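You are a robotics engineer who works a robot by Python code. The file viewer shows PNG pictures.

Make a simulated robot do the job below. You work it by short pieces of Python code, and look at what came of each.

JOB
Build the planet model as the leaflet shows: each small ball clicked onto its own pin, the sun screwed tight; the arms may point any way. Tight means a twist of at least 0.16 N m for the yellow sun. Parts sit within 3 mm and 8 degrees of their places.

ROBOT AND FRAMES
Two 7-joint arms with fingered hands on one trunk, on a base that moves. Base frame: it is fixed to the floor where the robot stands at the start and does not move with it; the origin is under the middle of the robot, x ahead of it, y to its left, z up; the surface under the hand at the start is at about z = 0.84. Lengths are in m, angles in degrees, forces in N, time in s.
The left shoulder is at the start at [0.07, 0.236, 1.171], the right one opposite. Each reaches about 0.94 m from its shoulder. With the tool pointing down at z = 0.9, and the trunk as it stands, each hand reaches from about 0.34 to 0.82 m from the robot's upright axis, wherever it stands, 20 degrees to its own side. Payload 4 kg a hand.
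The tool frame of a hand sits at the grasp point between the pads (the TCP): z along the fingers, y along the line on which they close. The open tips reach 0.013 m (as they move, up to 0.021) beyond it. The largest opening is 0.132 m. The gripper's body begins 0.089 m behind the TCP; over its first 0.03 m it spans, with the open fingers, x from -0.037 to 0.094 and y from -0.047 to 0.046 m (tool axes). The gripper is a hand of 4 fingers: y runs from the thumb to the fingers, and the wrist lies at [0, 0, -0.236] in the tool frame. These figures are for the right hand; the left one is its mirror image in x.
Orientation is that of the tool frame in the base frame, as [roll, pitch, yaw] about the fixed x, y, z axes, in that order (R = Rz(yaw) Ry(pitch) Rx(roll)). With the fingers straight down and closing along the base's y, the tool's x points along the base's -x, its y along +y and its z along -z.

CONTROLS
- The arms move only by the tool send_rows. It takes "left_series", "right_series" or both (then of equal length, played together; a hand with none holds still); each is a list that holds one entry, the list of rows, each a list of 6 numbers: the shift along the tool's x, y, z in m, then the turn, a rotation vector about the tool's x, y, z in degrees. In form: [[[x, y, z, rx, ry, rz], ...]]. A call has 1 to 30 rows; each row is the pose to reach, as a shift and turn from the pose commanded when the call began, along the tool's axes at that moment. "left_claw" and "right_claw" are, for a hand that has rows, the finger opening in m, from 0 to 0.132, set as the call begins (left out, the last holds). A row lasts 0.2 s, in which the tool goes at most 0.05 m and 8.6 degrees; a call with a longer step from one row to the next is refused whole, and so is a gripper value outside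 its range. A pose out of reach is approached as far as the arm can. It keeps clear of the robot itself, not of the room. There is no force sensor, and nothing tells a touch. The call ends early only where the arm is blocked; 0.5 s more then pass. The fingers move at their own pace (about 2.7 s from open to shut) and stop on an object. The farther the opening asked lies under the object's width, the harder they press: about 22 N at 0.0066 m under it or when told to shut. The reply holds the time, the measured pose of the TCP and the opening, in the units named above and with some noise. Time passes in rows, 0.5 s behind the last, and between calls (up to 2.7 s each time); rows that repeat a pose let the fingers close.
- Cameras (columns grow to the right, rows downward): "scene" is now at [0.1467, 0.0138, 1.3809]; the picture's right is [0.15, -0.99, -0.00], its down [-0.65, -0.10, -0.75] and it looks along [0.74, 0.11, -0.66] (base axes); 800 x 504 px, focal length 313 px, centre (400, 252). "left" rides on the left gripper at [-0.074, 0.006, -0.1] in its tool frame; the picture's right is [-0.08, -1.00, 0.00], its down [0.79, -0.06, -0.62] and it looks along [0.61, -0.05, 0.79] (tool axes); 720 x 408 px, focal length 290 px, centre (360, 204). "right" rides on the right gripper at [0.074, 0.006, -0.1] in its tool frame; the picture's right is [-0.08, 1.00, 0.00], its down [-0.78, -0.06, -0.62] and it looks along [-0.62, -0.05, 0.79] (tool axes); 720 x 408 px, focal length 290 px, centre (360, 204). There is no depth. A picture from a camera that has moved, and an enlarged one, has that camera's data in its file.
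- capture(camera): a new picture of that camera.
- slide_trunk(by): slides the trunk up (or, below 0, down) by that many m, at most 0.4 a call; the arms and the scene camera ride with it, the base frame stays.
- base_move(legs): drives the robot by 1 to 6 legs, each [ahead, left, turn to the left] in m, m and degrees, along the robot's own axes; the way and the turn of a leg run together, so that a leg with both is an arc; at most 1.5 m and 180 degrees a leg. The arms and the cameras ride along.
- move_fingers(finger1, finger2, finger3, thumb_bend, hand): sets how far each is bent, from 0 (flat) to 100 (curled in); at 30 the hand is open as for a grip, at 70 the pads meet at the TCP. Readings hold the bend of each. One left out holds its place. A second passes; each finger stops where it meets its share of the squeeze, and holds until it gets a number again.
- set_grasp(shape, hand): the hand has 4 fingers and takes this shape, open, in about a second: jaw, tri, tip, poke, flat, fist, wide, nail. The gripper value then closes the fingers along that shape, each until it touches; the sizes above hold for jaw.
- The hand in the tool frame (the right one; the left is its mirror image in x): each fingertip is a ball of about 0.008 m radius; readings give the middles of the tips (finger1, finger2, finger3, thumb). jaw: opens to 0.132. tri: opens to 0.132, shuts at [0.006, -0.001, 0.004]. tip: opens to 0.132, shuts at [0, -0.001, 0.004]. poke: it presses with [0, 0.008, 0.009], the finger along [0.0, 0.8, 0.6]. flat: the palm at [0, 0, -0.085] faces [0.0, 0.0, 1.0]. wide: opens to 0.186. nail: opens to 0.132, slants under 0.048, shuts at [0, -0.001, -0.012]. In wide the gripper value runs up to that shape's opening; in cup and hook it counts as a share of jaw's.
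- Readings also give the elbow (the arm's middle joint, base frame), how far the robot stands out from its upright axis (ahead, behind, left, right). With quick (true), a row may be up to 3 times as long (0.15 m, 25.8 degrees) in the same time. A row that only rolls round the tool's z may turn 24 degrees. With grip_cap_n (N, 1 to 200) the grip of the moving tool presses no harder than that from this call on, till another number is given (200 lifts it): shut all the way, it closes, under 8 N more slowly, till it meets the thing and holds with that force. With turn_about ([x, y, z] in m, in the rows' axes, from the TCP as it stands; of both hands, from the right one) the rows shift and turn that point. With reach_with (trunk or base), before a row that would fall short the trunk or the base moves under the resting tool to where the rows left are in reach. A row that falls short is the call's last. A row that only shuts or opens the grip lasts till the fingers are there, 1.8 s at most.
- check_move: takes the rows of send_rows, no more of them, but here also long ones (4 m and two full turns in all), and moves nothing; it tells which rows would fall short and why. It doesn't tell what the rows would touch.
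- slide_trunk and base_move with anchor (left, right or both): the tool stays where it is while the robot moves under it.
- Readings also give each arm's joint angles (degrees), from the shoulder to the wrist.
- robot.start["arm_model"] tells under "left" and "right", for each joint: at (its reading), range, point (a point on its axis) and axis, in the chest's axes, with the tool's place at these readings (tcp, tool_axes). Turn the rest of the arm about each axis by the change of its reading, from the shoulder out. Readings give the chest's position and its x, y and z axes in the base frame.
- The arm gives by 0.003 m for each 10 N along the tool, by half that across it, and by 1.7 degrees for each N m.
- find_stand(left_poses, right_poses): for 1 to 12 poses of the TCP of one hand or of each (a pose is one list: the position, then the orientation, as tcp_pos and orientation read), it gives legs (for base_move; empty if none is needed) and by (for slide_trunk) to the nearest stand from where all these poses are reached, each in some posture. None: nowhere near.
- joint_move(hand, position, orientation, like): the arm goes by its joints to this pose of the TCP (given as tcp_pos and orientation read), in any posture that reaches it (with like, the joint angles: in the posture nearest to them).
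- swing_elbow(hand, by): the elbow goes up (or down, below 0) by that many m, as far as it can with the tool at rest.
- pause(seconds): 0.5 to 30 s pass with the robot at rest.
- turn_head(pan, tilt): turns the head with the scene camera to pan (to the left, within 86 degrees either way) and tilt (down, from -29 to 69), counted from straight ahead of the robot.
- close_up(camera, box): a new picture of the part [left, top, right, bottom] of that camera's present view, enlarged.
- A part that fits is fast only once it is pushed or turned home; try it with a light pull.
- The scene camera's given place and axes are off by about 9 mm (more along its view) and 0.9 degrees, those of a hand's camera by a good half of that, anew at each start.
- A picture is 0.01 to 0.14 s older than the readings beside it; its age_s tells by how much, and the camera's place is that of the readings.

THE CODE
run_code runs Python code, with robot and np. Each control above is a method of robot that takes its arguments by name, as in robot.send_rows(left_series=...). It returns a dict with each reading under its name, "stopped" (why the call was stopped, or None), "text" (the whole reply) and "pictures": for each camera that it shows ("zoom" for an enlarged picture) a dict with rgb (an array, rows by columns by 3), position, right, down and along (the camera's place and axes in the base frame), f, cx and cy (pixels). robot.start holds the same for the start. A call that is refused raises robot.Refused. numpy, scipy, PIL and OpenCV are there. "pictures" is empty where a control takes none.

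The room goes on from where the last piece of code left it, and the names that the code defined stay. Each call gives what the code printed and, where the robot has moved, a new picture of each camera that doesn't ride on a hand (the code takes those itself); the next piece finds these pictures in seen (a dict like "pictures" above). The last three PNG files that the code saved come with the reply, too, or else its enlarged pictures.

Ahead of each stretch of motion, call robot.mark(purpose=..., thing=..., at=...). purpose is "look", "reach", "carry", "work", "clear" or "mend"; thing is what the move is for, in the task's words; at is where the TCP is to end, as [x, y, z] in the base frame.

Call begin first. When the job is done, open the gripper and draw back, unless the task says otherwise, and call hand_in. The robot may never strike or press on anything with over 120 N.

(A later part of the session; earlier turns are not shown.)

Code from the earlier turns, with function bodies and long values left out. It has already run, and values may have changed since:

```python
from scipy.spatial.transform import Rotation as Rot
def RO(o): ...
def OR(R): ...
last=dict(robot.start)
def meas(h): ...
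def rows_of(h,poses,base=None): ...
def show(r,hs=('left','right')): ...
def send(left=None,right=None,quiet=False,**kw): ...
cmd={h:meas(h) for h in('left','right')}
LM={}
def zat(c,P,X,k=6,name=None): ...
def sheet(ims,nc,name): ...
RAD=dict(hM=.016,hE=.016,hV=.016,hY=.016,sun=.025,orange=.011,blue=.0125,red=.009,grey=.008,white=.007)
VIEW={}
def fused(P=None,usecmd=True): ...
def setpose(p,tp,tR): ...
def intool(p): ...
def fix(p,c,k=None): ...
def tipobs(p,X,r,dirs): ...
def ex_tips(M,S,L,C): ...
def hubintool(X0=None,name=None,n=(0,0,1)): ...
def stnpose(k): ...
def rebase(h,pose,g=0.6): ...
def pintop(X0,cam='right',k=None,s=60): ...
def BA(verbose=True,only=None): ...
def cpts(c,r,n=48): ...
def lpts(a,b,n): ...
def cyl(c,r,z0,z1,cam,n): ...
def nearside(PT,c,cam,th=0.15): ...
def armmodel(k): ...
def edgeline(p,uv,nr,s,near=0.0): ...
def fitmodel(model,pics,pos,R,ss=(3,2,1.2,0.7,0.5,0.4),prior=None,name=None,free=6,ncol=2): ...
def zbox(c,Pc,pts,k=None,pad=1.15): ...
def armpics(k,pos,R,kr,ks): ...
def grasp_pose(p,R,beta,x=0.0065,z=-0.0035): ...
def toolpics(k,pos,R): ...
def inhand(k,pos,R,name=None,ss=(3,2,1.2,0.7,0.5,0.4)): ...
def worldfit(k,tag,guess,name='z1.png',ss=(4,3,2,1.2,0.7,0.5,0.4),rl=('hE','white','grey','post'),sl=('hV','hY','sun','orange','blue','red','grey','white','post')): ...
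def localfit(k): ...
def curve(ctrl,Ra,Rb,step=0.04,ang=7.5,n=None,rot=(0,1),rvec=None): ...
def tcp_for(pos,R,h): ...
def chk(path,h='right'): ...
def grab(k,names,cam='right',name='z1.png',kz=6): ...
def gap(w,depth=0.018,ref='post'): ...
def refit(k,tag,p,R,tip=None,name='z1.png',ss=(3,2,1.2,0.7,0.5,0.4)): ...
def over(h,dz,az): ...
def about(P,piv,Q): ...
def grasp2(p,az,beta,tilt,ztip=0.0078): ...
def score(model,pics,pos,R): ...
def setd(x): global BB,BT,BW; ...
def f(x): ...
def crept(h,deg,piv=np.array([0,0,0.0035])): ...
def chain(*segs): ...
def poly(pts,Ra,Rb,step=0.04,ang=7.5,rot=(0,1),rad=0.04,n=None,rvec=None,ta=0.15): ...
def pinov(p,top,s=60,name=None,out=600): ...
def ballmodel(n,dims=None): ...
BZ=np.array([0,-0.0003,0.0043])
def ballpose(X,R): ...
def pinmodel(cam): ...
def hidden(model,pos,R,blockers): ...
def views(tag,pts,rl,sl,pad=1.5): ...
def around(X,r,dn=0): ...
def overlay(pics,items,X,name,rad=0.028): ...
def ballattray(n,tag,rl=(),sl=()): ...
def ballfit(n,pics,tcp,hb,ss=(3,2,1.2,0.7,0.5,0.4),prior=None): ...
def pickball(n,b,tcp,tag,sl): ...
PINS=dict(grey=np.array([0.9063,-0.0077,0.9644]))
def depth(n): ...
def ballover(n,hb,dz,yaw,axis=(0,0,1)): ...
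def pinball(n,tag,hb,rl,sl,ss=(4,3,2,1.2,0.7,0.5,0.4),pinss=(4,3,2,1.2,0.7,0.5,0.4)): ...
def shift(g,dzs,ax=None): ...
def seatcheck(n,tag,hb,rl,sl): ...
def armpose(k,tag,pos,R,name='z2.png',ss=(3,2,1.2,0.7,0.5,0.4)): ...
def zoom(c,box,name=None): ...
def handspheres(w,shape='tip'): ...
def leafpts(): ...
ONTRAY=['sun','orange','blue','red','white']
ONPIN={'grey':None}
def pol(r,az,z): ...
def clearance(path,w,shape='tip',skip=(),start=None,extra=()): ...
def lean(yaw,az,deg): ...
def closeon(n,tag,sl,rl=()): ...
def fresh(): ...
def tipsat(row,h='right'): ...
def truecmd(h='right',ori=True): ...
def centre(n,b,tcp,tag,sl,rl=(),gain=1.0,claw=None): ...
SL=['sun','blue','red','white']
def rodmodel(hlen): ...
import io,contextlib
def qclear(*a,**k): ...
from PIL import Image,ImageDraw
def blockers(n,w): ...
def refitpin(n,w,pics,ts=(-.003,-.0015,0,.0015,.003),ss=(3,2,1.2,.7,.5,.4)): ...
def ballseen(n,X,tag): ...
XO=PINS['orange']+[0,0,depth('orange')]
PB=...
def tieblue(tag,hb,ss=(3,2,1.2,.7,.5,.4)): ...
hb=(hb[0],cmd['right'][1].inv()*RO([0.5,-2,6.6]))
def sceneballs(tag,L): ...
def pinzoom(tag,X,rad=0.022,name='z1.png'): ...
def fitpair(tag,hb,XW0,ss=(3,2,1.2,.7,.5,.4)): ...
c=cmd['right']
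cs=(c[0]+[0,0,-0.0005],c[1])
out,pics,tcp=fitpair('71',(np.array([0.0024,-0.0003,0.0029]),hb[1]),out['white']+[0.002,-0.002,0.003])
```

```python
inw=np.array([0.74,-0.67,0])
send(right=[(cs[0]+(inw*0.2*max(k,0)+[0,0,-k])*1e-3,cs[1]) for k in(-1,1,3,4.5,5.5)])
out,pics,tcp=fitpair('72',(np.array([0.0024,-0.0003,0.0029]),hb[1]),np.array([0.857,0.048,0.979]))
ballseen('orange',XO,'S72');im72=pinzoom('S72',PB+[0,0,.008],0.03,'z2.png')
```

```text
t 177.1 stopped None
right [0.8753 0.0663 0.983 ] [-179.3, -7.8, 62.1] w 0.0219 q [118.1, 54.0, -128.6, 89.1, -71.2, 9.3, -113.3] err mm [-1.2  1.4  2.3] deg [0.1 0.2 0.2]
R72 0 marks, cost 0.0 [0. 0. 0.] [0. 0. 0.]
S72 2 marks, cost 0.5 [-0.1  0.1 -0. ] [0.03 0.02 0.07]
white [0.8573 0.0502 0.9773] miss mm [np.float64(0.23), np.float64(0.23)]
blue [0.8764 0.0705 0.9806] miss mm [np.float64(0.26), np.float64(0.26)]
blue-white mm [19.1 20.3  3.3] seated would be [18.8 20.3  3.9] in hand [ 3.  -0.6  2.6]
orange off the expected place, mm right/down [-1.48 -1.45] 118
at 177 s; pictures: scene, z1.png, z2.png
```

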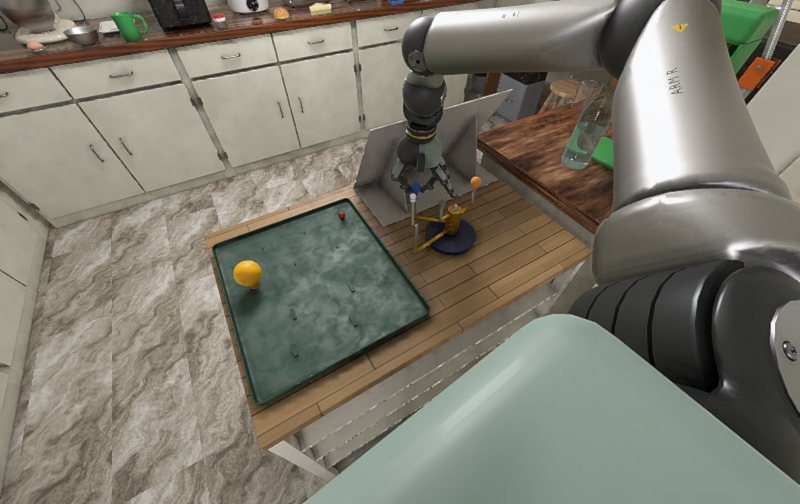

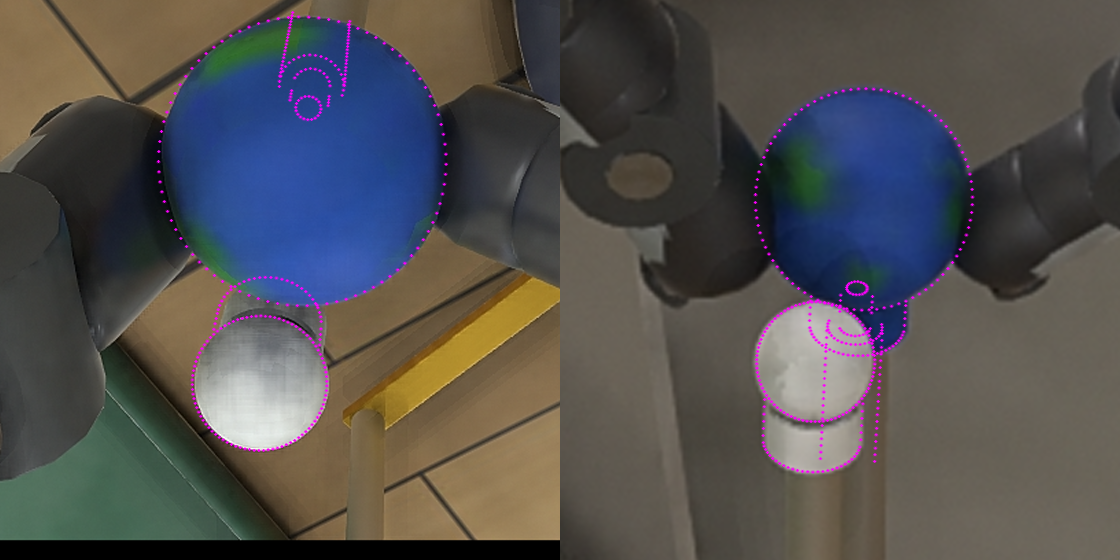

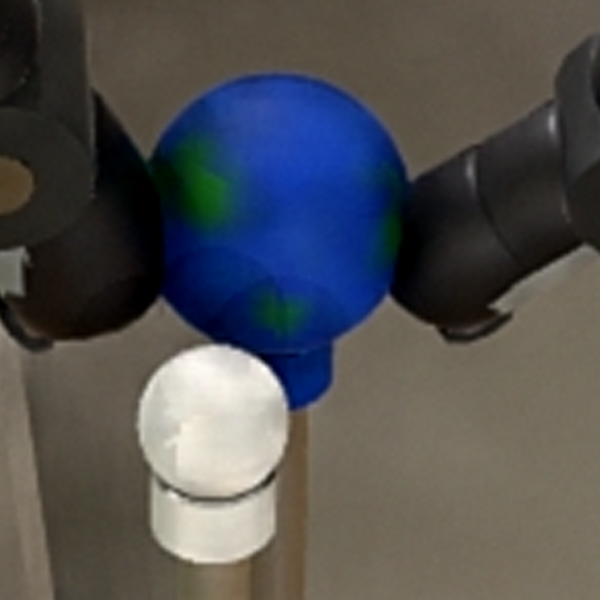

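```python
r=send(right=[(cs[0]+(inw*0.22*k+[0,0,-k])*1e-3,cs[1]) for k in(7.2,)])
o72,_,_=fitpair('73',(np.array([0.0024,-0.0003,0.0029]),hb[1]),np.array([0.857,0.05,0.977]));ballseen('orange',XO,'S73');imA=pinzoom('S73',PB+[0,0,.008],0.03,'z2.png')
send(right=[(cs[0]+(inw*0.2*abs(k)+[0,0,-k])*1e-3,cs[1]) for k in(4,1,-1,-2.7)])
out,pics,tcp=fitpair('74',(np.array([0.0024,-0.0003,0.0029]),hb[1]),np.array([0.859,0.047,0.982]))
ballseen('orange',XO,'S74');imB=pinzoom('S74',PB+[0,0,.008],0.03,'z2.png');sheet([imA,imB],2,'z2.png')
```

```text
t 177.6 stopped None
right [0.8757 0.0661 0.9835] [-179.4, -7.9, 62.0] w 0.0216 q [118.1, 54.1, -128.5, 89.3, -71.0, 9.1, -113.2] err mm [-1.2  1.5  4.5] deg [0.2 0.1 0.1]
R73 0 marks, cost 0.0 [0. 0. 0.] [0. 0. 0.]
S73 2 marks, cost 0.5 [-0.1  0.1 -0. ] [0.03 0.02 0.07]
white [0.8571 0.0497 0.9774] miss mm [np.float64(0.49), np.float64(0.49)]
blue [0.8762 0.07   0.9807] miss mm [np.float64(0.54), np.float64(0.54)]
blue-white mm [19.1 20.4  3.3] seated would be [18.8 20.3  3.9] in hand [ 3.2 -0.8  2.3]
orange off the expected place, mm right/down [-1.61 -1.6 ] 119
t 178.9 stopped None
right [0.8774 0.0648 0.9877] [-179.7, -7.6, 61.9] w 0.0207 q [118.6, 53.9, -128.4, 88.9, -72.1, 9.7, -113.4] err mm [ 1.3 -0.5 -1.2] deg [-0.3 -0.1 -0. ]
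R74 0 marks, cost 0.0 [0. 0. 0.] [0. 0. 0.]
S74 2 marks, cost 0.5 [-0.1  0.1  0. ] [0.03 0.02 0.07]
white [0.8599 0.0487 0.9812] miss mm [np.float64(0.13), np.float64(0.13)]
blue [0.8792 0.0687 0.9844] miss mm [np.float64(0.13), np.float64(0.13)]
blue-white mm [19.4 20.   3.2] seated would be [18.8 20.3  3.9] in hand [3.2 0.7 3.6]
orange off the expected place, mm right/down [2.1  1.12] 112
at 179 s; pictures: scene, z1.png, z2.png
```

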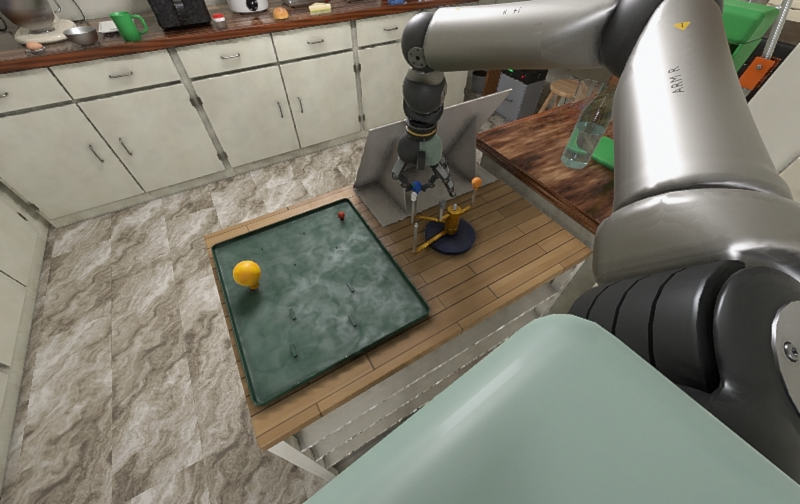

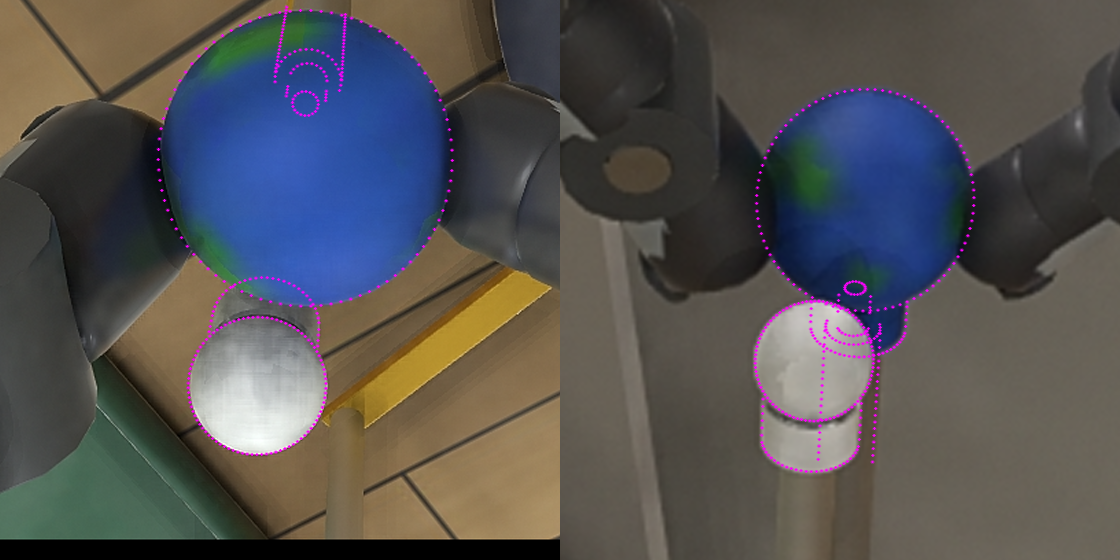

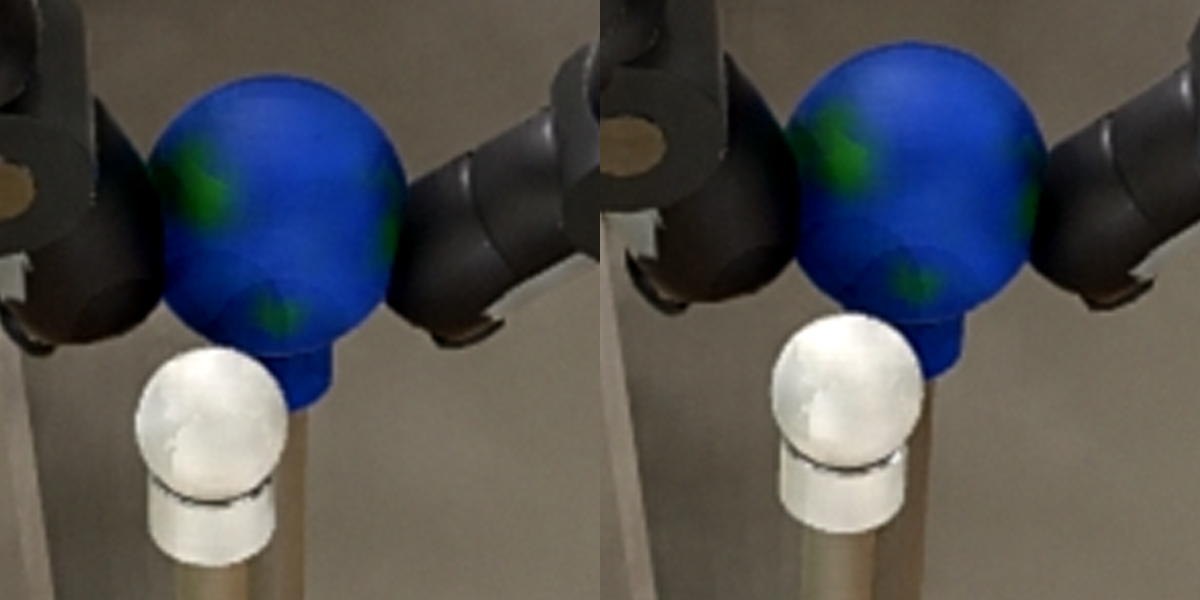

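```python
robot.mark(purpose='clear',thing='blue ball',at=[0.875,0.062,1.04])
send(right=[(cs[0]+[0,0,-0.0003],cs[1])],quiet=True)
send(right=[cmd['right']],right_claw=0.041)
ONPIN['blue']=1
out,pics,tcp=fitpair('75',(np.array([0.0028,0,0.003]),hb[1]),np.array([0.858,0.049,0.979]))
ballseen('orange',XO,'S75')
PINS['blue']=out['blue']-[0,0,depth('blue')];PINS['white']=out['white']-[0,0,depth('white')]
RIM=np.array([[0.7765,y,0.851] for y in np.arange(-0.17,0.262,0.004)]+[[x,0.262,0.851] for x in np.arange(0.405,0.777,0.004)]+[[0.402,y,0.851] for y in np.arange(-0.17,0.262,0.004)])
EX=[('rim',RIM,0.0045)]
for yaw in(10,20,30,40):
  for t in(6,9,12):
    Rn=lean(yaw,yaw+180,t);P=ballpose(LM['red'],Rn);C,rr=handspheres(0.03);lo=((P[0]+Rn.apply(C))[:,2]-rr).min()
    print(yaw,t,'floor',round((lo-0.8456)*1e3,1),qclear([P],0.036,start=(P[0]+[0,0,.05],P[1]),skip=('red',),extra=EX)[1][:60],robot.check_move(right_series=[rows_of('right',[P])])['text'][:30])
for yaw in(50,55,60,65,70):
    Rn=lean(yaw,yaw+180,9);P=ballover('red',(BZ,Rn.inv()),-0.005,Rn);print(yaw,qclear([P],0.034,start=(P[0]+[0,0,.05],P[1]),skip=('pin red','red'))[1])
```

```text
t 181.3 stopped None
right [0.8758 0.0656 0.986 ] [-179.6, -7.7, 61.9] w 0.0423 q [118.4, 53.8, -128.3, 89.0, -71.9, 9.5, -113.2] err mm [ 0.1 -0.   0.1] deg [-0.1 -0.  -0. ]
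R75 0 marks, cost 0.0 [0. 0. 0.] [0. 0. 0.]
S75 2 marks, cost 0.5 [-0.1  0.1 -0. ] [0.04 0.02 0.07]
white [0.8593 0.0489 0.98  ] miss mm [np.float64(0.26), np.float64(0.26)]
blue [0.8786 0.069  0.9833] miss mm [np.float64(0.28), np.float64(0.28)]
blue-white mm [19.3 20.1  3.3] seated would be [18.8 20.3  3.9] in hand [3.6 1.5 2.8]
orange off the expected place, mm right/down [1.18 0.58] 116
10 6 floor 5.4 {'leaflet': (-9, 0, 0), 'rim': (11, 0, 20), 'pin white': (98 right hand would fall short: r
10 9 floor 4.2 {'leaflet': (-4, 0, 0), 'rim': (12, 0, 20), 'pin white': (99 right hand would fall short: r
10 12 floor 3.0 {'leaflet': (3, 0, 0), 'rim': (12, 0, 20), 'pin white': (100 right hand would fall short: r
20 6 floor 5.4 {'leaflet': (-8, 0, 0), 'rim': (2, 0, 20), 'pin white': (88, every row is in reach
right fi
20 9 floor 4.2 {'leaflet': (-2, 0, 0), 'rim': (4, 0, 20), 'pin white': (88, every row is in reach
right fi
20 12 floor 3.0 {'leaflet': (4, 0, 0), 'rim': (5, 0, 20), 'pin white': (89,  every row is in reach
right fi
30 6 floor 5.4 {'leaflet': (-4, 0, 0), 'rim': (1, 0, 20), 'pin white': (83, every row is in reach
right fi
30 9 floor 4.2 {'leaflet': (1, 0, 0), 'rim': (2, 0, 20), 'pin white': (83,  every row is in reach
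right fi
30 12 floor 3.0 {'rim': (3, 0, 20), 'leaflet': (7, 0, 0), 'pin white': (84,  every row is in reach
right fi
40 6 floor 5.4 {'leaflet': (2, 0, 0), 'rim': (4, 0, 20), 'pin blue': (84, 0 every row is in reach
right fi
40 9 floor 4.2 {'rim': (5, 0, 20), 'leaflet': (6, 0, 0), 'pin blue': (84, 0 every row is in reach
right fi
40 12 floor 3.0 {'rim': (6, 0, 20), 'leaflet': (11, 0, 0), 'pin blue': (84,  every row is in reach
right fi
50 {'grey': (37, 0, 20), 'pin grey': (43, 0, 20), 'white': (66, 0, 6), 'pin white': (70, 0, 6), 'post': (75, 0, 20)}
55 {'grey': (30, 0, 20), 'pin grey': (36, 0, 20), 'post': (68, 0, 20), 'white': (69, 0, 6), 'pin white': (72, 0, 6)}
60 {'grey': (23, 0, 20), 'pin grey': (29, 0, 20), 'post': (63, 0, 20), 'white': (71, 0, 6), 'pin white': (75, 0, 6)}
65 {'grey': (16, 0, 20), 'pin grey': (23, 0, 20), 'post': (57, 0, 22), 'white': (72, 0, 10), 'pin white': (76, 0, 10)}
70 {'grey': (9, 0, 20), 'pin grey': (16, 0, 20), 'post': (52, 0, 22), 'white': (70, 0, 10), 'pin white': (74, 0, 10)}
at 181 s; pictures: scene, z1.png
```

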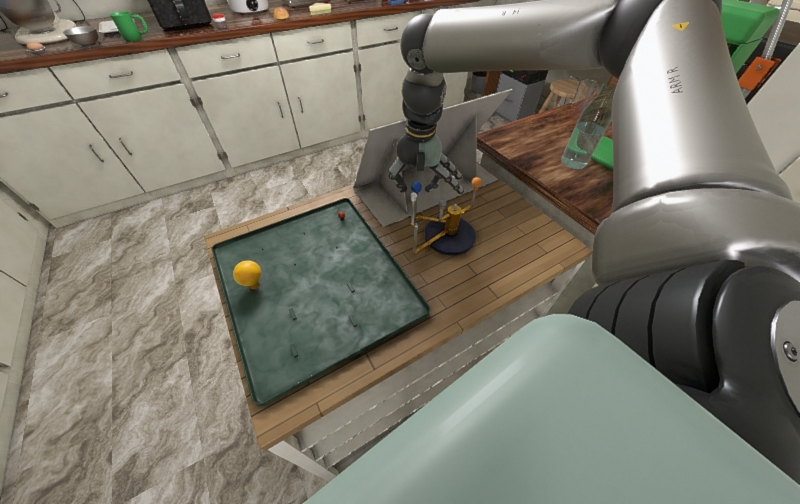

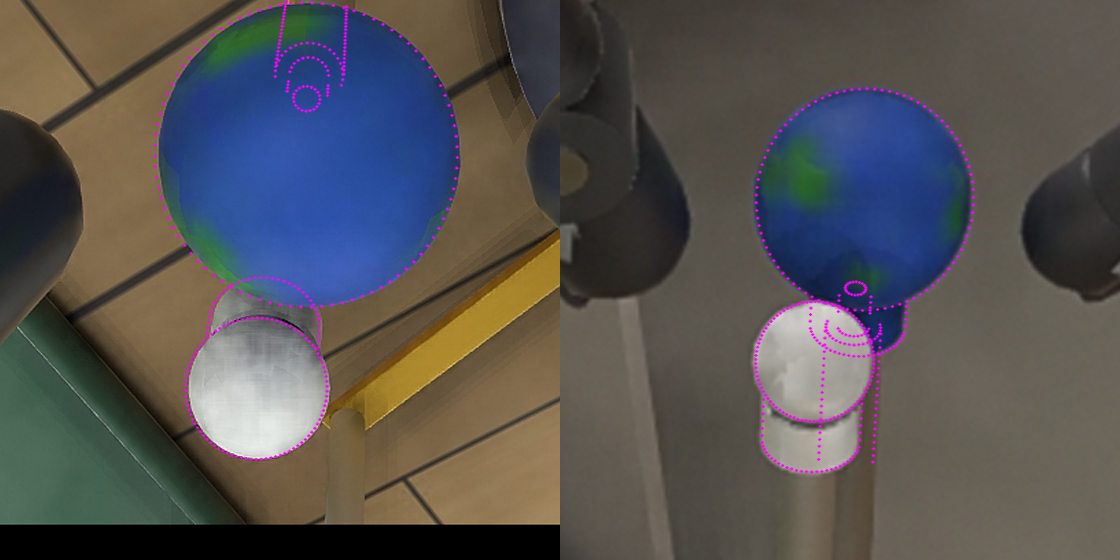

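```python
I=RO([0,0,0])
pics=views('76',around(PINS['red'],.012,.02),[],SL,1.15)
overlay(pics,[(pinmodel,PINS['red'],I)],PINS['red'],'z1.png',rad=0.025)
full=fix(VIEW['S76']['full'],'scene','S76');p=fix(zat('scene',full,np.array([0.95,0,0.905]),6),'scene','S76');Image.fromarray(p['rgb']).save('z2.png')
```

```text
R76 0 marks, cost 0.0 [0. 0. 0.] [0. 0. 0.]
S76 2 marks, cost 0.5 [-0.1  0.1 -0. ] [0.04 0.02 0.07]
at 181 s; pictures: z1.png, z2.png
```

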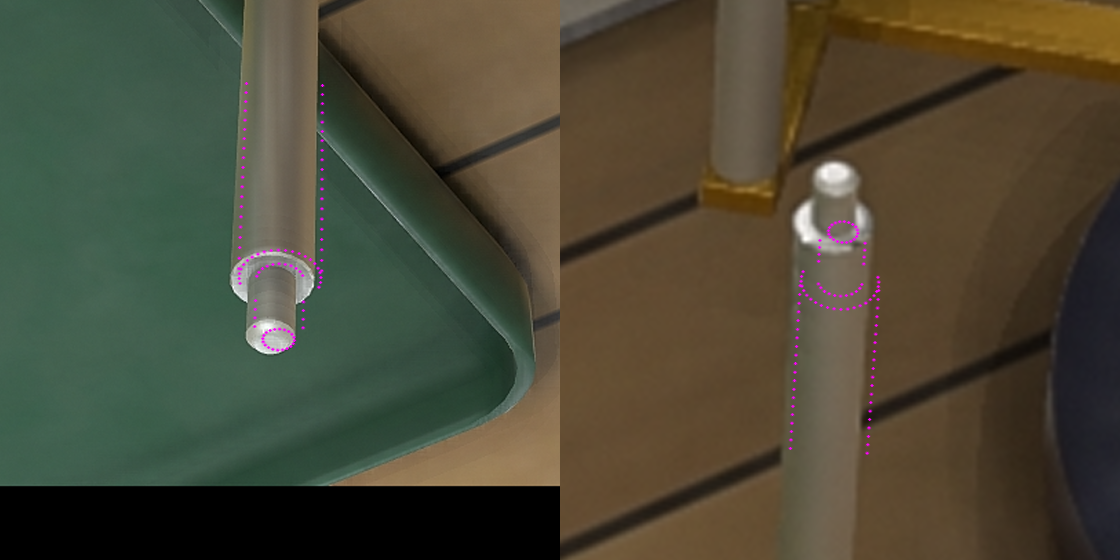

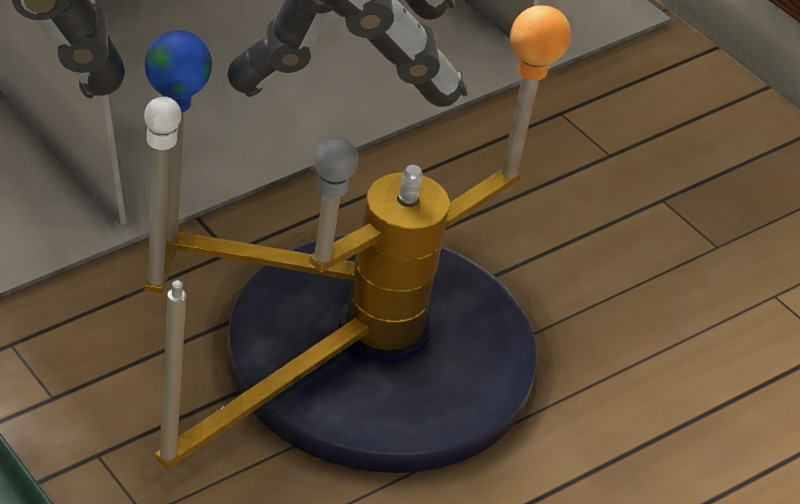

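```python
pos,R=fitmodel(pinmodel,pics,PINS['red']+[0.002,0.004,0.003],I,ss=(3,2,1.2,.7,.5,.4),prior=[.005,.005,.005,.02,.02,.001]);PINS['red']=pos
overlay(pics,[(pinmodel,pos,R)],pos,'z1.png',rad=0.025)
truecmd()
c=cmd['right']
Rw=lean(43,223,12);Pw=ballpose(LM['red'],Rw)[0];print(Pw)
path=poly([c[0],c[0]+[-0.003,-0.006,0.05],[0.745,0.04,1.035],[0.705,0.165,0.95],Pw+[-0.002,-0.003,0.04],Pw+[0,0,0.011]],c[1],Rw,rot=(0.1,0.6),rad=0.05)
cl=clearance(path,0.041,extra=EX);chk(path)
```

```text
fit [ 0.822  -0.0241  0.9629] rpy [-0.53 -0.07  0.  ] inl 175 / 200 sd mm [0.03 0.05 0.04] deg [0.56 0.38 0.06]
true cmd minus tracked mm [-0.1  0.1  0.1] deg [0.01 0.   0.  ]
[0.7203 0.1935 0.8663]
clear mm (row, sphere): {'blue': (5, 0, 10), 'leaflet': (11, 0, 0), 'red': (12, 11, 10), 'rim': (13, 11, 14), 'grey': (15, 0, 14)}
12 rows: every row is in reach
at 181 s; pictures: scene, z1.png
```

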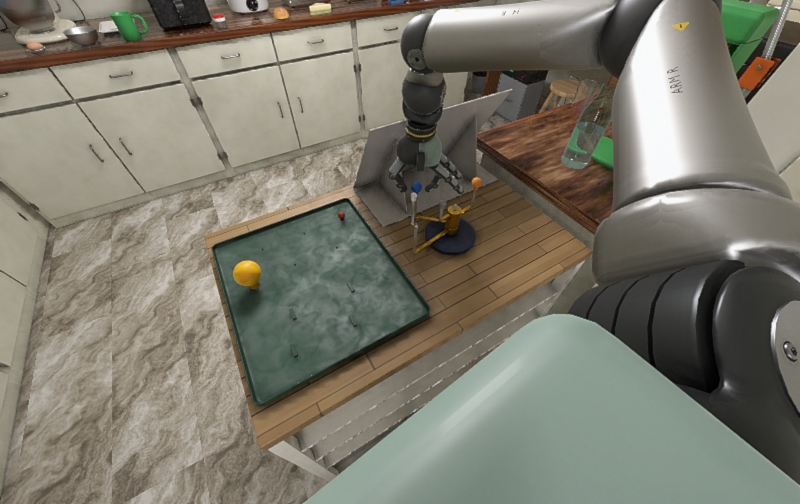

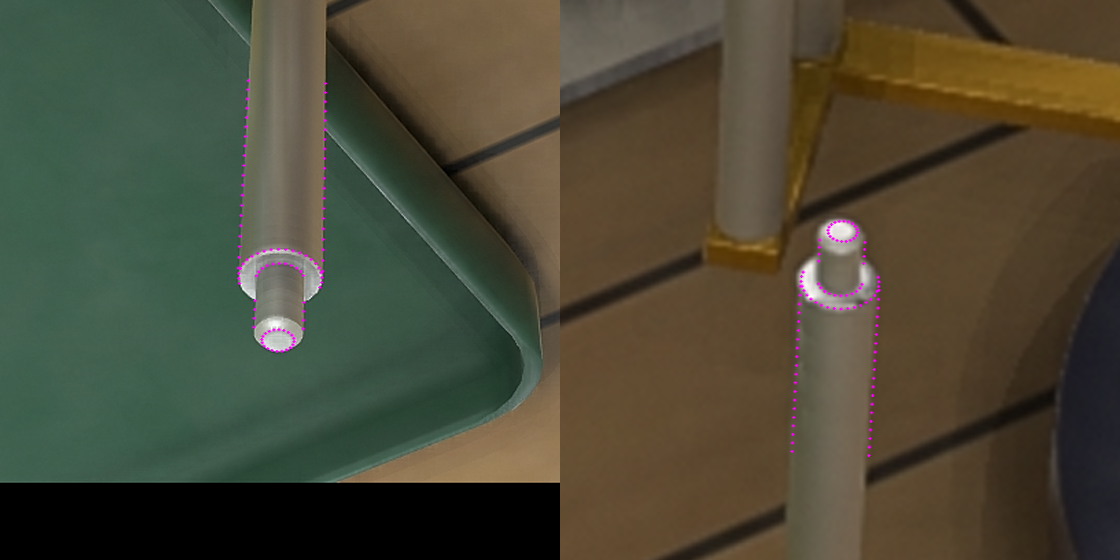

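```python
up=[(c[0]+[0,-0.0005*k,d],c[1]) for k,d in((1,0.008),(3,0.024))]
path=up+poly([up[-1][0],c[0]+[-0.006,-0.008,0.055],[0.745,0.04,1.035],[0.705,0.165,0.95],Pw+[-0.002,-0.003,0.04],Pw+[0,0,0.011]],c[1],Rw,rot=(0.05,0.6),rad=0.05,ta=0.1)
cl=clearance(path,0.041,extra=EX)
if chk(path) and cl>0.004:
    robot.mark(purpose='reach',thing='red ball',at=list(np.round(Pw,3)))
    send(right=path,right_claw=0.040)
    b,tcp=ballattray('red','77',sl=SL)
```

```text
clear mm (row, sphere): {'blue': (5, 0, 10), 'leaflet': (11, 0, 0), 'red': (12, 12, 10), 'rim': (13, 12, 14), 'grey': (15, 0, 14)}
13 rows: every row is in reach
t 185.1 stopped None
right [0.7186 0.1925 0.8777] [179.9, -12.1, 43.0] w 0.0401 q [94.0, 14.8, -126.8, 44.2, -65.4, 15.6, -92.5] err mm [-1.7 -1.   0.4] deg [-0.  -0.1 -0. ]
R77 1 marks, cost 1.9 [ 0.1  1.  -0.1] [ 0. -0.  0.]
S77 1 marks, cost 0.3 [-0.1  0.   0.1] [0.03 0.04 0.03]
red in tool mm [-2.31  2.1  15.3 ] fit 116
at 185 s; pictures: scene, z1.png
```

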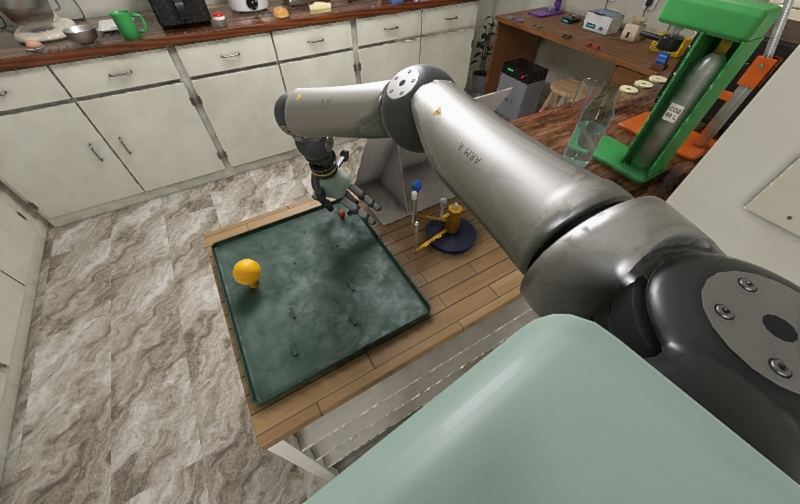

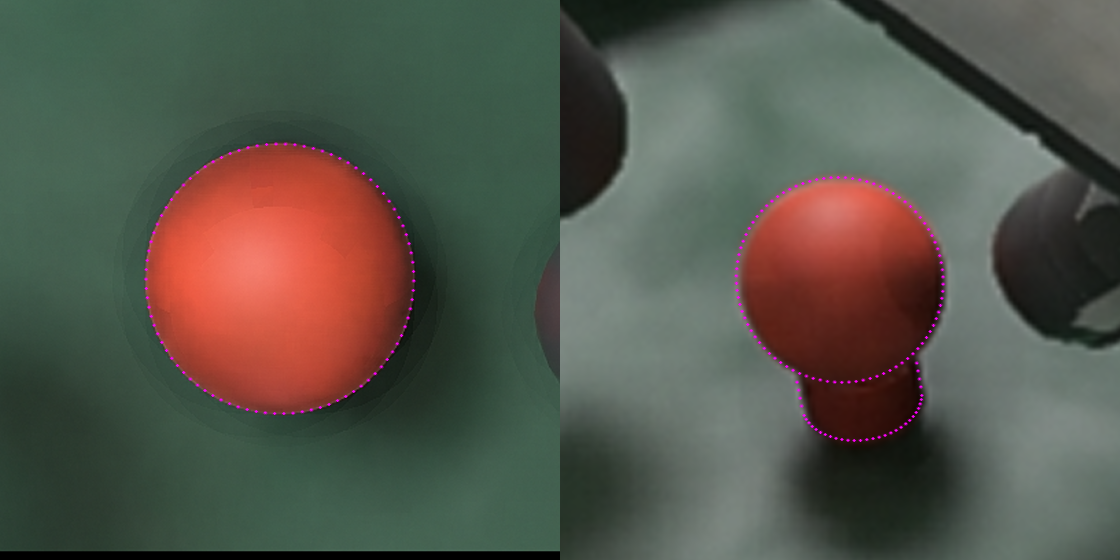

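```python
b,tcp=centre('red',b+np.array([0.0000,-0.0002,-0.0004]),tcp,'78',SL,claw=0.028)
show(last,('right',));print(last['right_fingertips'])
pics=views('78',around(LM['red'],RAD['red']+.008,.004),[],['sun']);tcp_=stnpose('R78')
w,h_,m=ballfit('red',pics,tcp_,(BZ,tcp_[1].inv()))
```

```text
R78 1 marks, cost 2.4 [-0.4  1.1  0. ] [0. 0. 0.]
S78 1 marks, cost 0.2 [-0.1  0.   0. ] [0.02 0.04 0.03]
red in tool mm [-1.19 -0.47  4.45] fit 59
t 185.8 stopped None
right [0.7209 0.1924 0.8665] [179.9, -12.1, 43.0] w 0.032 q [92.9, 15.0, -126.9, 44.0, -64.5, 15.2, -92.4] err mm [-0.9  0.6  0. ] deg [-0.  -0.1 -0. ]
[[0.0233, 0.1009, -0.0107], [-0.0001, 0.0232, 0.0053], [-0.0234, 0.1014, -0.0121], [-0.0001, -0.0249, 0.0037]]
R78 0 marks, cost 0.0 [0. 0. 0.] [0. 0. 0.]
S78 1 marks, cost 0.2 [-0.1  0.   0. ] [0.02 0.04 0.03]
fit [0.7211 0.1933 0.8624] rpy [1.63 0.97 0.01] inl 156 / 214 sd mm [0.03 0.02 0.05] deg [0.33 0.25 0.06]
 ball in hand mm [-0.99 -0.5   4.24] axis tilt [-11.5  -2. ] | world tilt [ 1.  -1.6]
at 186 s; pictures: scene, z1.png
```

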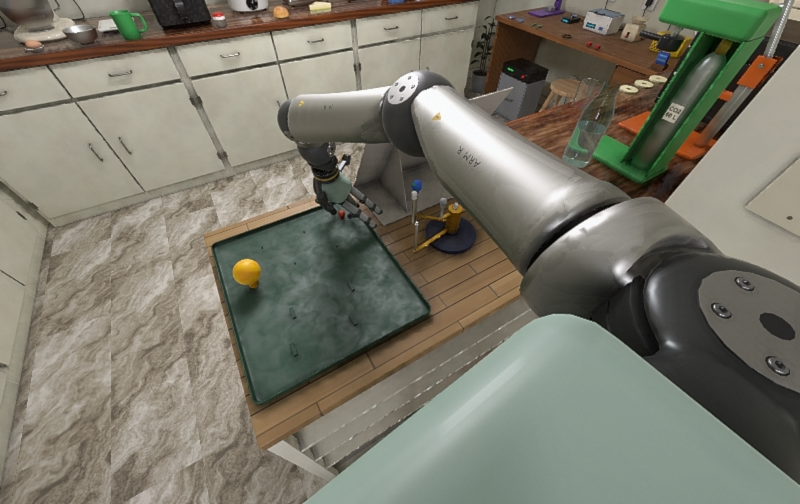

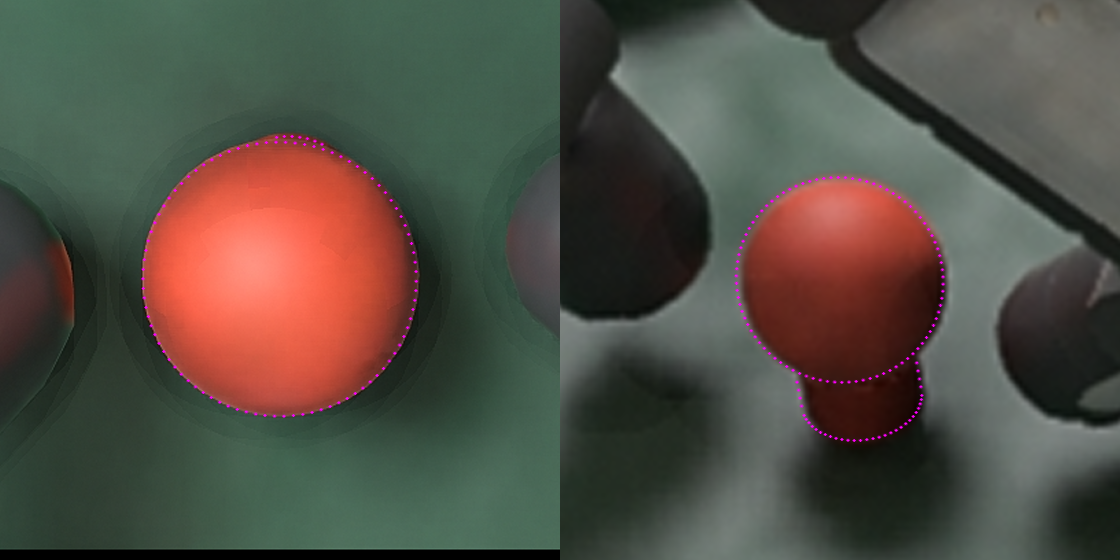

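```python
w,hb,tcp=closeon('red','79',SL)
```

```text
t 186.9 stopped None
right [0.7204 0.1921 0.8664] [179.9, -12.1, 43.0] w 0.0138 q [92.9, 15.0, -126.8, 44.1, -64.5, 15.0, -92.3] err mm [-1.4  0.3 -0.1] deg [-0.  -0.1 -0. ]
[[0.0231, 0.1001, -0.0091], [-0.0005, 0.0127, 0.0049], [-0.0235, 0.0997, -0.0092], [-0.0006, -0.0164, 0.0033]] [4.0, 67.0, 5.0, 65.0]
R79 0 marks, cost 0.0 [0. 0. 0.] [0. 0. 0.]
S79 1 marks, cost 0.2 [-0.1  0.   0. ] [0.02 0.04 0.03]
fit [0.7205 0.194  0.8632] rpy [-1.17 -1.87  0.02] inl 128 / 155 sd mm [0.03 0.03 0.05] deg [0.36 0.25 0.06]
 ball in hand mm [-0.28 -1.31  3.51] axis tilt [-11.4   2. ] | world tilt [-1.9  1.2]
at 187 s; pictures: scene, z1.png
```

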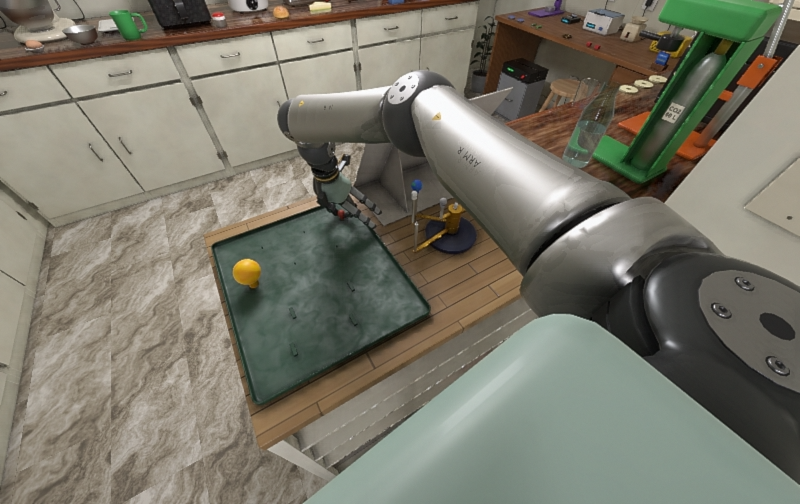

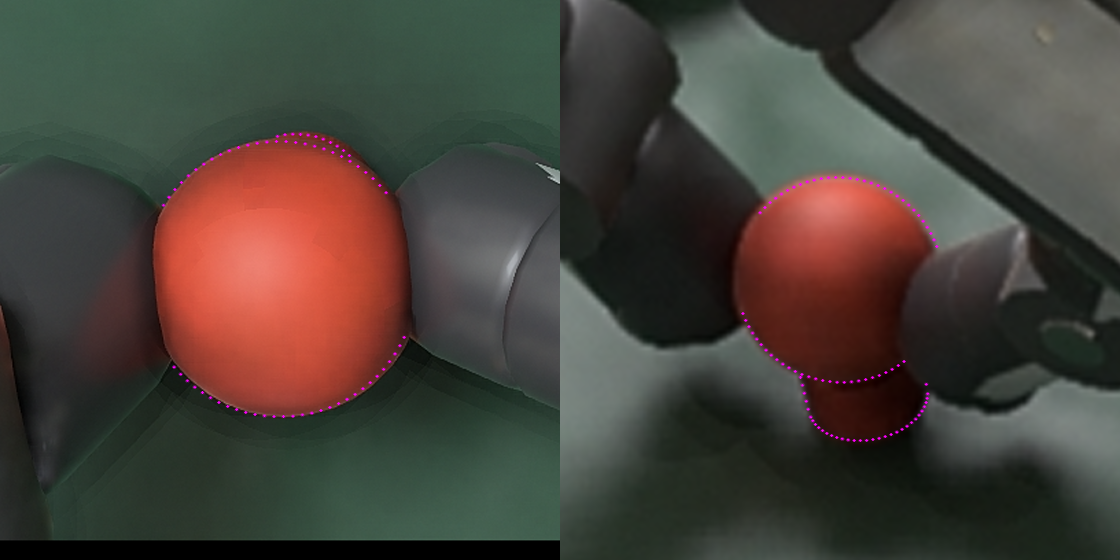

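```python
ONTRAY.remove('red');SL.remove('red')
c=cmd['right']
hbm=(hb[0],Rot.concatenate([hb[1],c[1].inv()]).mean())
P=ballover('red',hbm,0.0125,lean(60,240,12));print(P[0],OR(P[1]))
up=[(c[0]+[0,0,d],c[1]) for d in(0.004,0.013)]
path=up+poly([up[-1][0],c[0]+[-0.006,-0.01,0.06],[0.725,0.07,1.00],P[0]+[-0.006,0.002,0.035],P[0]],c[1],P[1],rot=(0.2,0.85),rad=0.05,ta=0.12)
cl=clearance(path[1:],0.016,start=path[0],extra=EX)
if chk(path) and cl>0.005:
    robot.mark(purpose='carry',thing='red ball',at=list(np.round(P[0],3)))
    send(right=path)
    PR=PINS['red'].copy()
    w,hb,tcp,g,ax,pics=pinball('red','80',hbm,[],SL,ss=(5,3,2,1.2,0.7,0.5,0.4),pinss=(3,2,1.2,0.7,0.5,0.4));print(PINS['red'],PR)
```

```text
[ 0.8229 -0.0252  0.9955] [-178.9611  -11.7376   59.7863]
clear mm (row, sphere): {'rim': (8, 0, 16), 'leaflet': (12, 0, 0), 'pin red': (19, 10, 6), 'grey': (23, 10, 20), 'white': (30, 5, 21)}
12 rows: every row is in reach
t 190.5 stopped None
right [ 0.8224 -0.0255  0.9957] [-179.1, -11.4, 59.6] w 0.0142 q [124.9, 61.3, -126.1, 116.9, -77.1, 0.6, -91.7] err mm [-0.5 -0.3  0.2] deg [-0.4  0.1 -0.2]
R80 0 marks, cost 0.0 [0. 0. 0.] [0. 0. 0.]
S80 1 marks, cost 0.3 [-0.1  0.   0.1] [0.02 0.04 0.03]
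fit [ 0.8237 -0.0238  0.9942] rpy [ 0.72  5.68 16.83] inl 109 / 131 sd mm [0.03 0.02 0.06] deg [0.57 0.46 0.06]
 ball in hand mm [ 0.61 -0.21  2.05] axis tilt [-14.9  -3.5] | world tilt [5.6 1. ]
fit [ 0.8214 -0.0249  0.9637] rpy [ 0.52 -1.18 -0.01] inl 100 / 113 sd mm [0.04 0.05 0.07] deg [0.93 0.64 0.06]
 mouth minus shoulder mm [ 0.71  0.77 13.98]  pin tilt [-1.2 -0.5]  seen-cmd mm [0.5 0.4 0.6]
[ 0.8214 -0.0249  0.9637] [ 0.822  -0.0241  0.9629]
at 191 s; pictures: scene, z1.png
```

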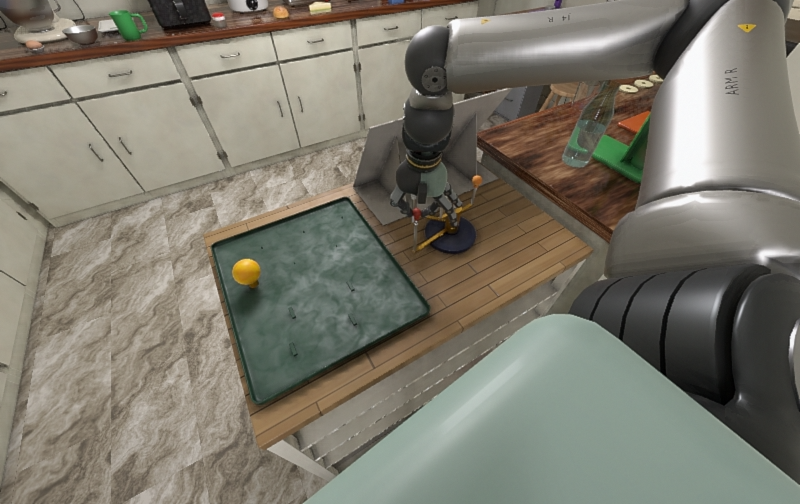

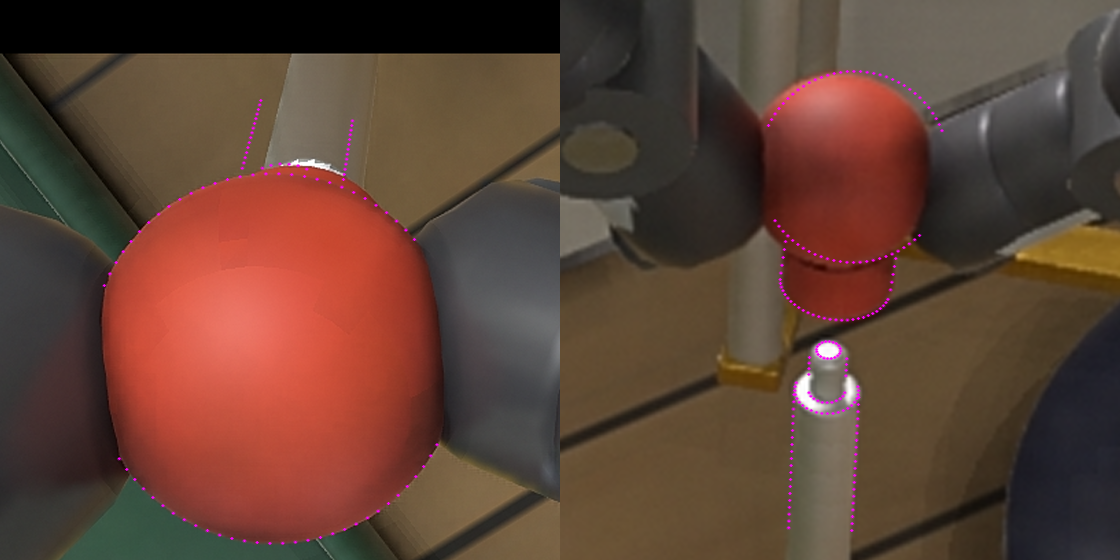

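```python
def pinball2(n,tag,hb,ss=(3,2,1.2,.7,.5,.4),pinss=(3,2,1.2,.7,.5,.4),quiet=True):
    tp,tR=meas('right');X=tp+tR.apply(hb[0])
    pics=views(tag,around(X,RAD[n]+.004)+around(PINS[n],.006,.016),[],SL,1.15);tcp=stnpose('R'+tag)
    with contextlib.redirect_stdout(io.StringIO()):
        C=[ballfit(n,[p],tcp,hb,ss=ss)[0][0] for p in pics]
    d=[(c_-p['position'])/np.linalg.norm(c_-p['position']) for c_,p in zip(C,pics)];nn=np.cross(*d);nn/=np.linalg.norm(nn);dl=nn*((C[1]-C[0])@nn)
    print(' hand camera shifted mm',np.round(dl*1e3,2));pics[0]=dict(pics[0],position=pics[0]['position']+dl);tcp=(tcp[0]+dl,tcp[1])
    w,h,m=ballfit(n,pics,tcp,hb,ss=ss[1:]);mouth=w[0]+w[1].apply([0,0,-depth(n)]);bl=blockers(n,w)
    pos,R=PINS[n],RO([0,0,0])
    pos,R=fitmodel(hidden(pinmodel,pos,R,bl),pics,pos,R,ss=pinss,prior=[.004,.004,.002,.012,.012,.001])
    overlay(pics,[(m,*w),(hidden(pinmodel,pos,R,bl),pos,R)],(w[0]+pos)/2,'z1.png',rad=0.03)
    g=mouth-pos;rs=pics[1]['position']-pos;rs=np.array([-rs[1],rs[0],0]);rs/=np.linalg.norm(rs)
    print(' pin',pos,'mouth minus shoulder mm',np.round(g*1e3,2),'(to the right in the head view',round(g@rs*1e3,2),') seen-cmd mm',np.round((tcp[0]-cmd['right'][0])*1e3,1))
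    return w,h,tcp,g,pos,pics
PINS['red']=PR.copy()
w,hb,tcp,g,pos,pics=pinball2('red','80',hbm)
```

```text
R80 0 marks, cost 0.0 [0. 0. 0.] [0. 0. 0.]
S80 1 marks, cost 0.3 [-0.1  0.   0.1] [0.02 0.04 0.03]
 hand camera shifted mm [-1.16  0.87  0.08]
fit [ 0.8224 -0.0231  0.9938] rpy [-1.68 -1.09 16.82] inl 154 / 165 sd mm [0.02 0.02 0.03] deg [0.21 0.19 0.06]
 ball in hand mm [ 0.32 -0.23  2.47] axis tilt [-11.7   2.9] | world tilt [-1.5  1.3]
fit [ 0.8215 -0.0247  0.9635] rpy [ 0.   -0.78 -0.  ] inl 129 / 138 sd mm [0.03 0.03 0.06] deg [0.34 0.33 0.06]
 pin [ 0.8215 -0.0247  0.9635] mouth minus shoulder mm [ 1.35  1.21 13.79] (to the right in the head view 0.44 ) seen-cmd mm [-0.7  1.3  0.7]
at 191 s; pictures: z1.png
```

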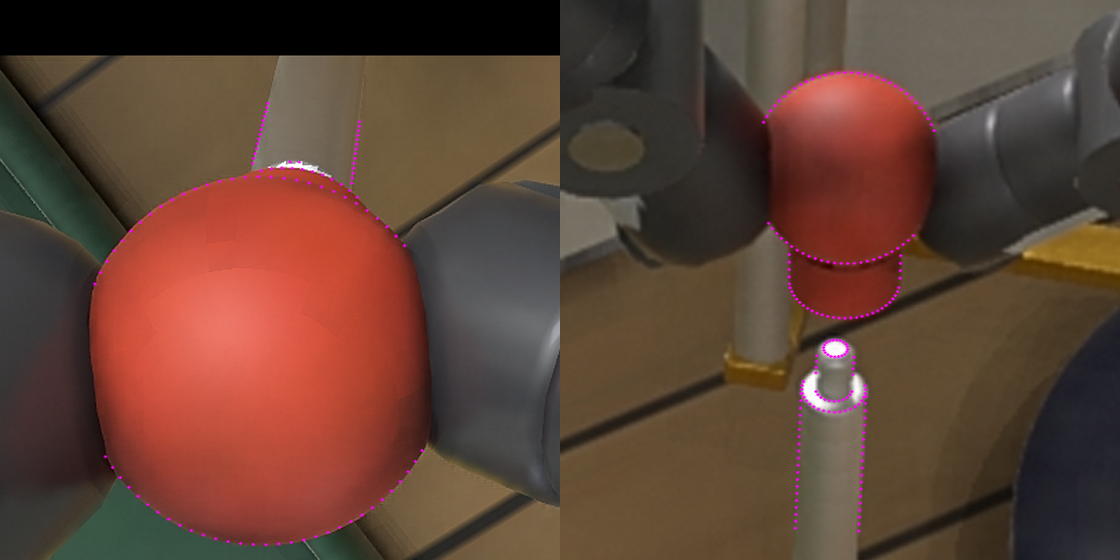

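```python
PINS['red']=pos
c=cmd['right'];a=w[1].apply([0,0,1]);Q=Rot.from_rotvec(np.cross(a,[0,0,1]));M=c[0]+(w[0]-a*depth('red')-tcp[0])
T=(M+Q.apply(c[0]-M)-g+[0,0,0.0072],Q*c[1])
send(right=[(T[0]+[0,0,0.003],T[1]),T])
w,hb,tcp,g,pos,pics=pinball2('red','81',hb)
```

```text
t 191.4 stopped None
right [ 0.8217 -0.0257  0.9901] [-176.9, -11.8, 59.2] w 0.0142 q [124.4, 63.5, -126.1, 118.2, -75.4, -1.1, -92.0] err mm [-0.4  1.2  1.2] deg [-0.2  0.2 -0.2]
R81 0 marks, cost 0.0 [0. 0. 0.] [0. 0. 0.]
S81 1 marks, cost 0.3 [-0.1  0.   0.1] [0.02 0.04 0.03]
 hand camera shifted mm [ 0.42 -0.33 -0.04]
fit [ 0.822  -0.0236  0.9872] rpy [ 0.54  0.27 16.83] inl 153 / 165 sd mm [0.02 0.02 0.03] deg [0.2  0.19 0.06]
 ball in hand mm [ 0.5  -0.21  2.22] axis tilt [-11.6   2.4] | world tilt [ 0.4 -0.4]
fit [ 0.8217 -0.0244  0.9632] rpy [-0.21 -0.31  0.  ] inl 82 / 92 sd mm [0.15 0.2  0.28] deg [0.52 0.41 0.06]
 pin [ 0.8217 -0.0244  0.9632] mouth minus shoulder mm [0.19 1.   7.43] (to the right in the head view -0.4 ) seen-cmd mm [-0.3  2.3  0.4]
at 191 s; pictures: scene, z1.png
```

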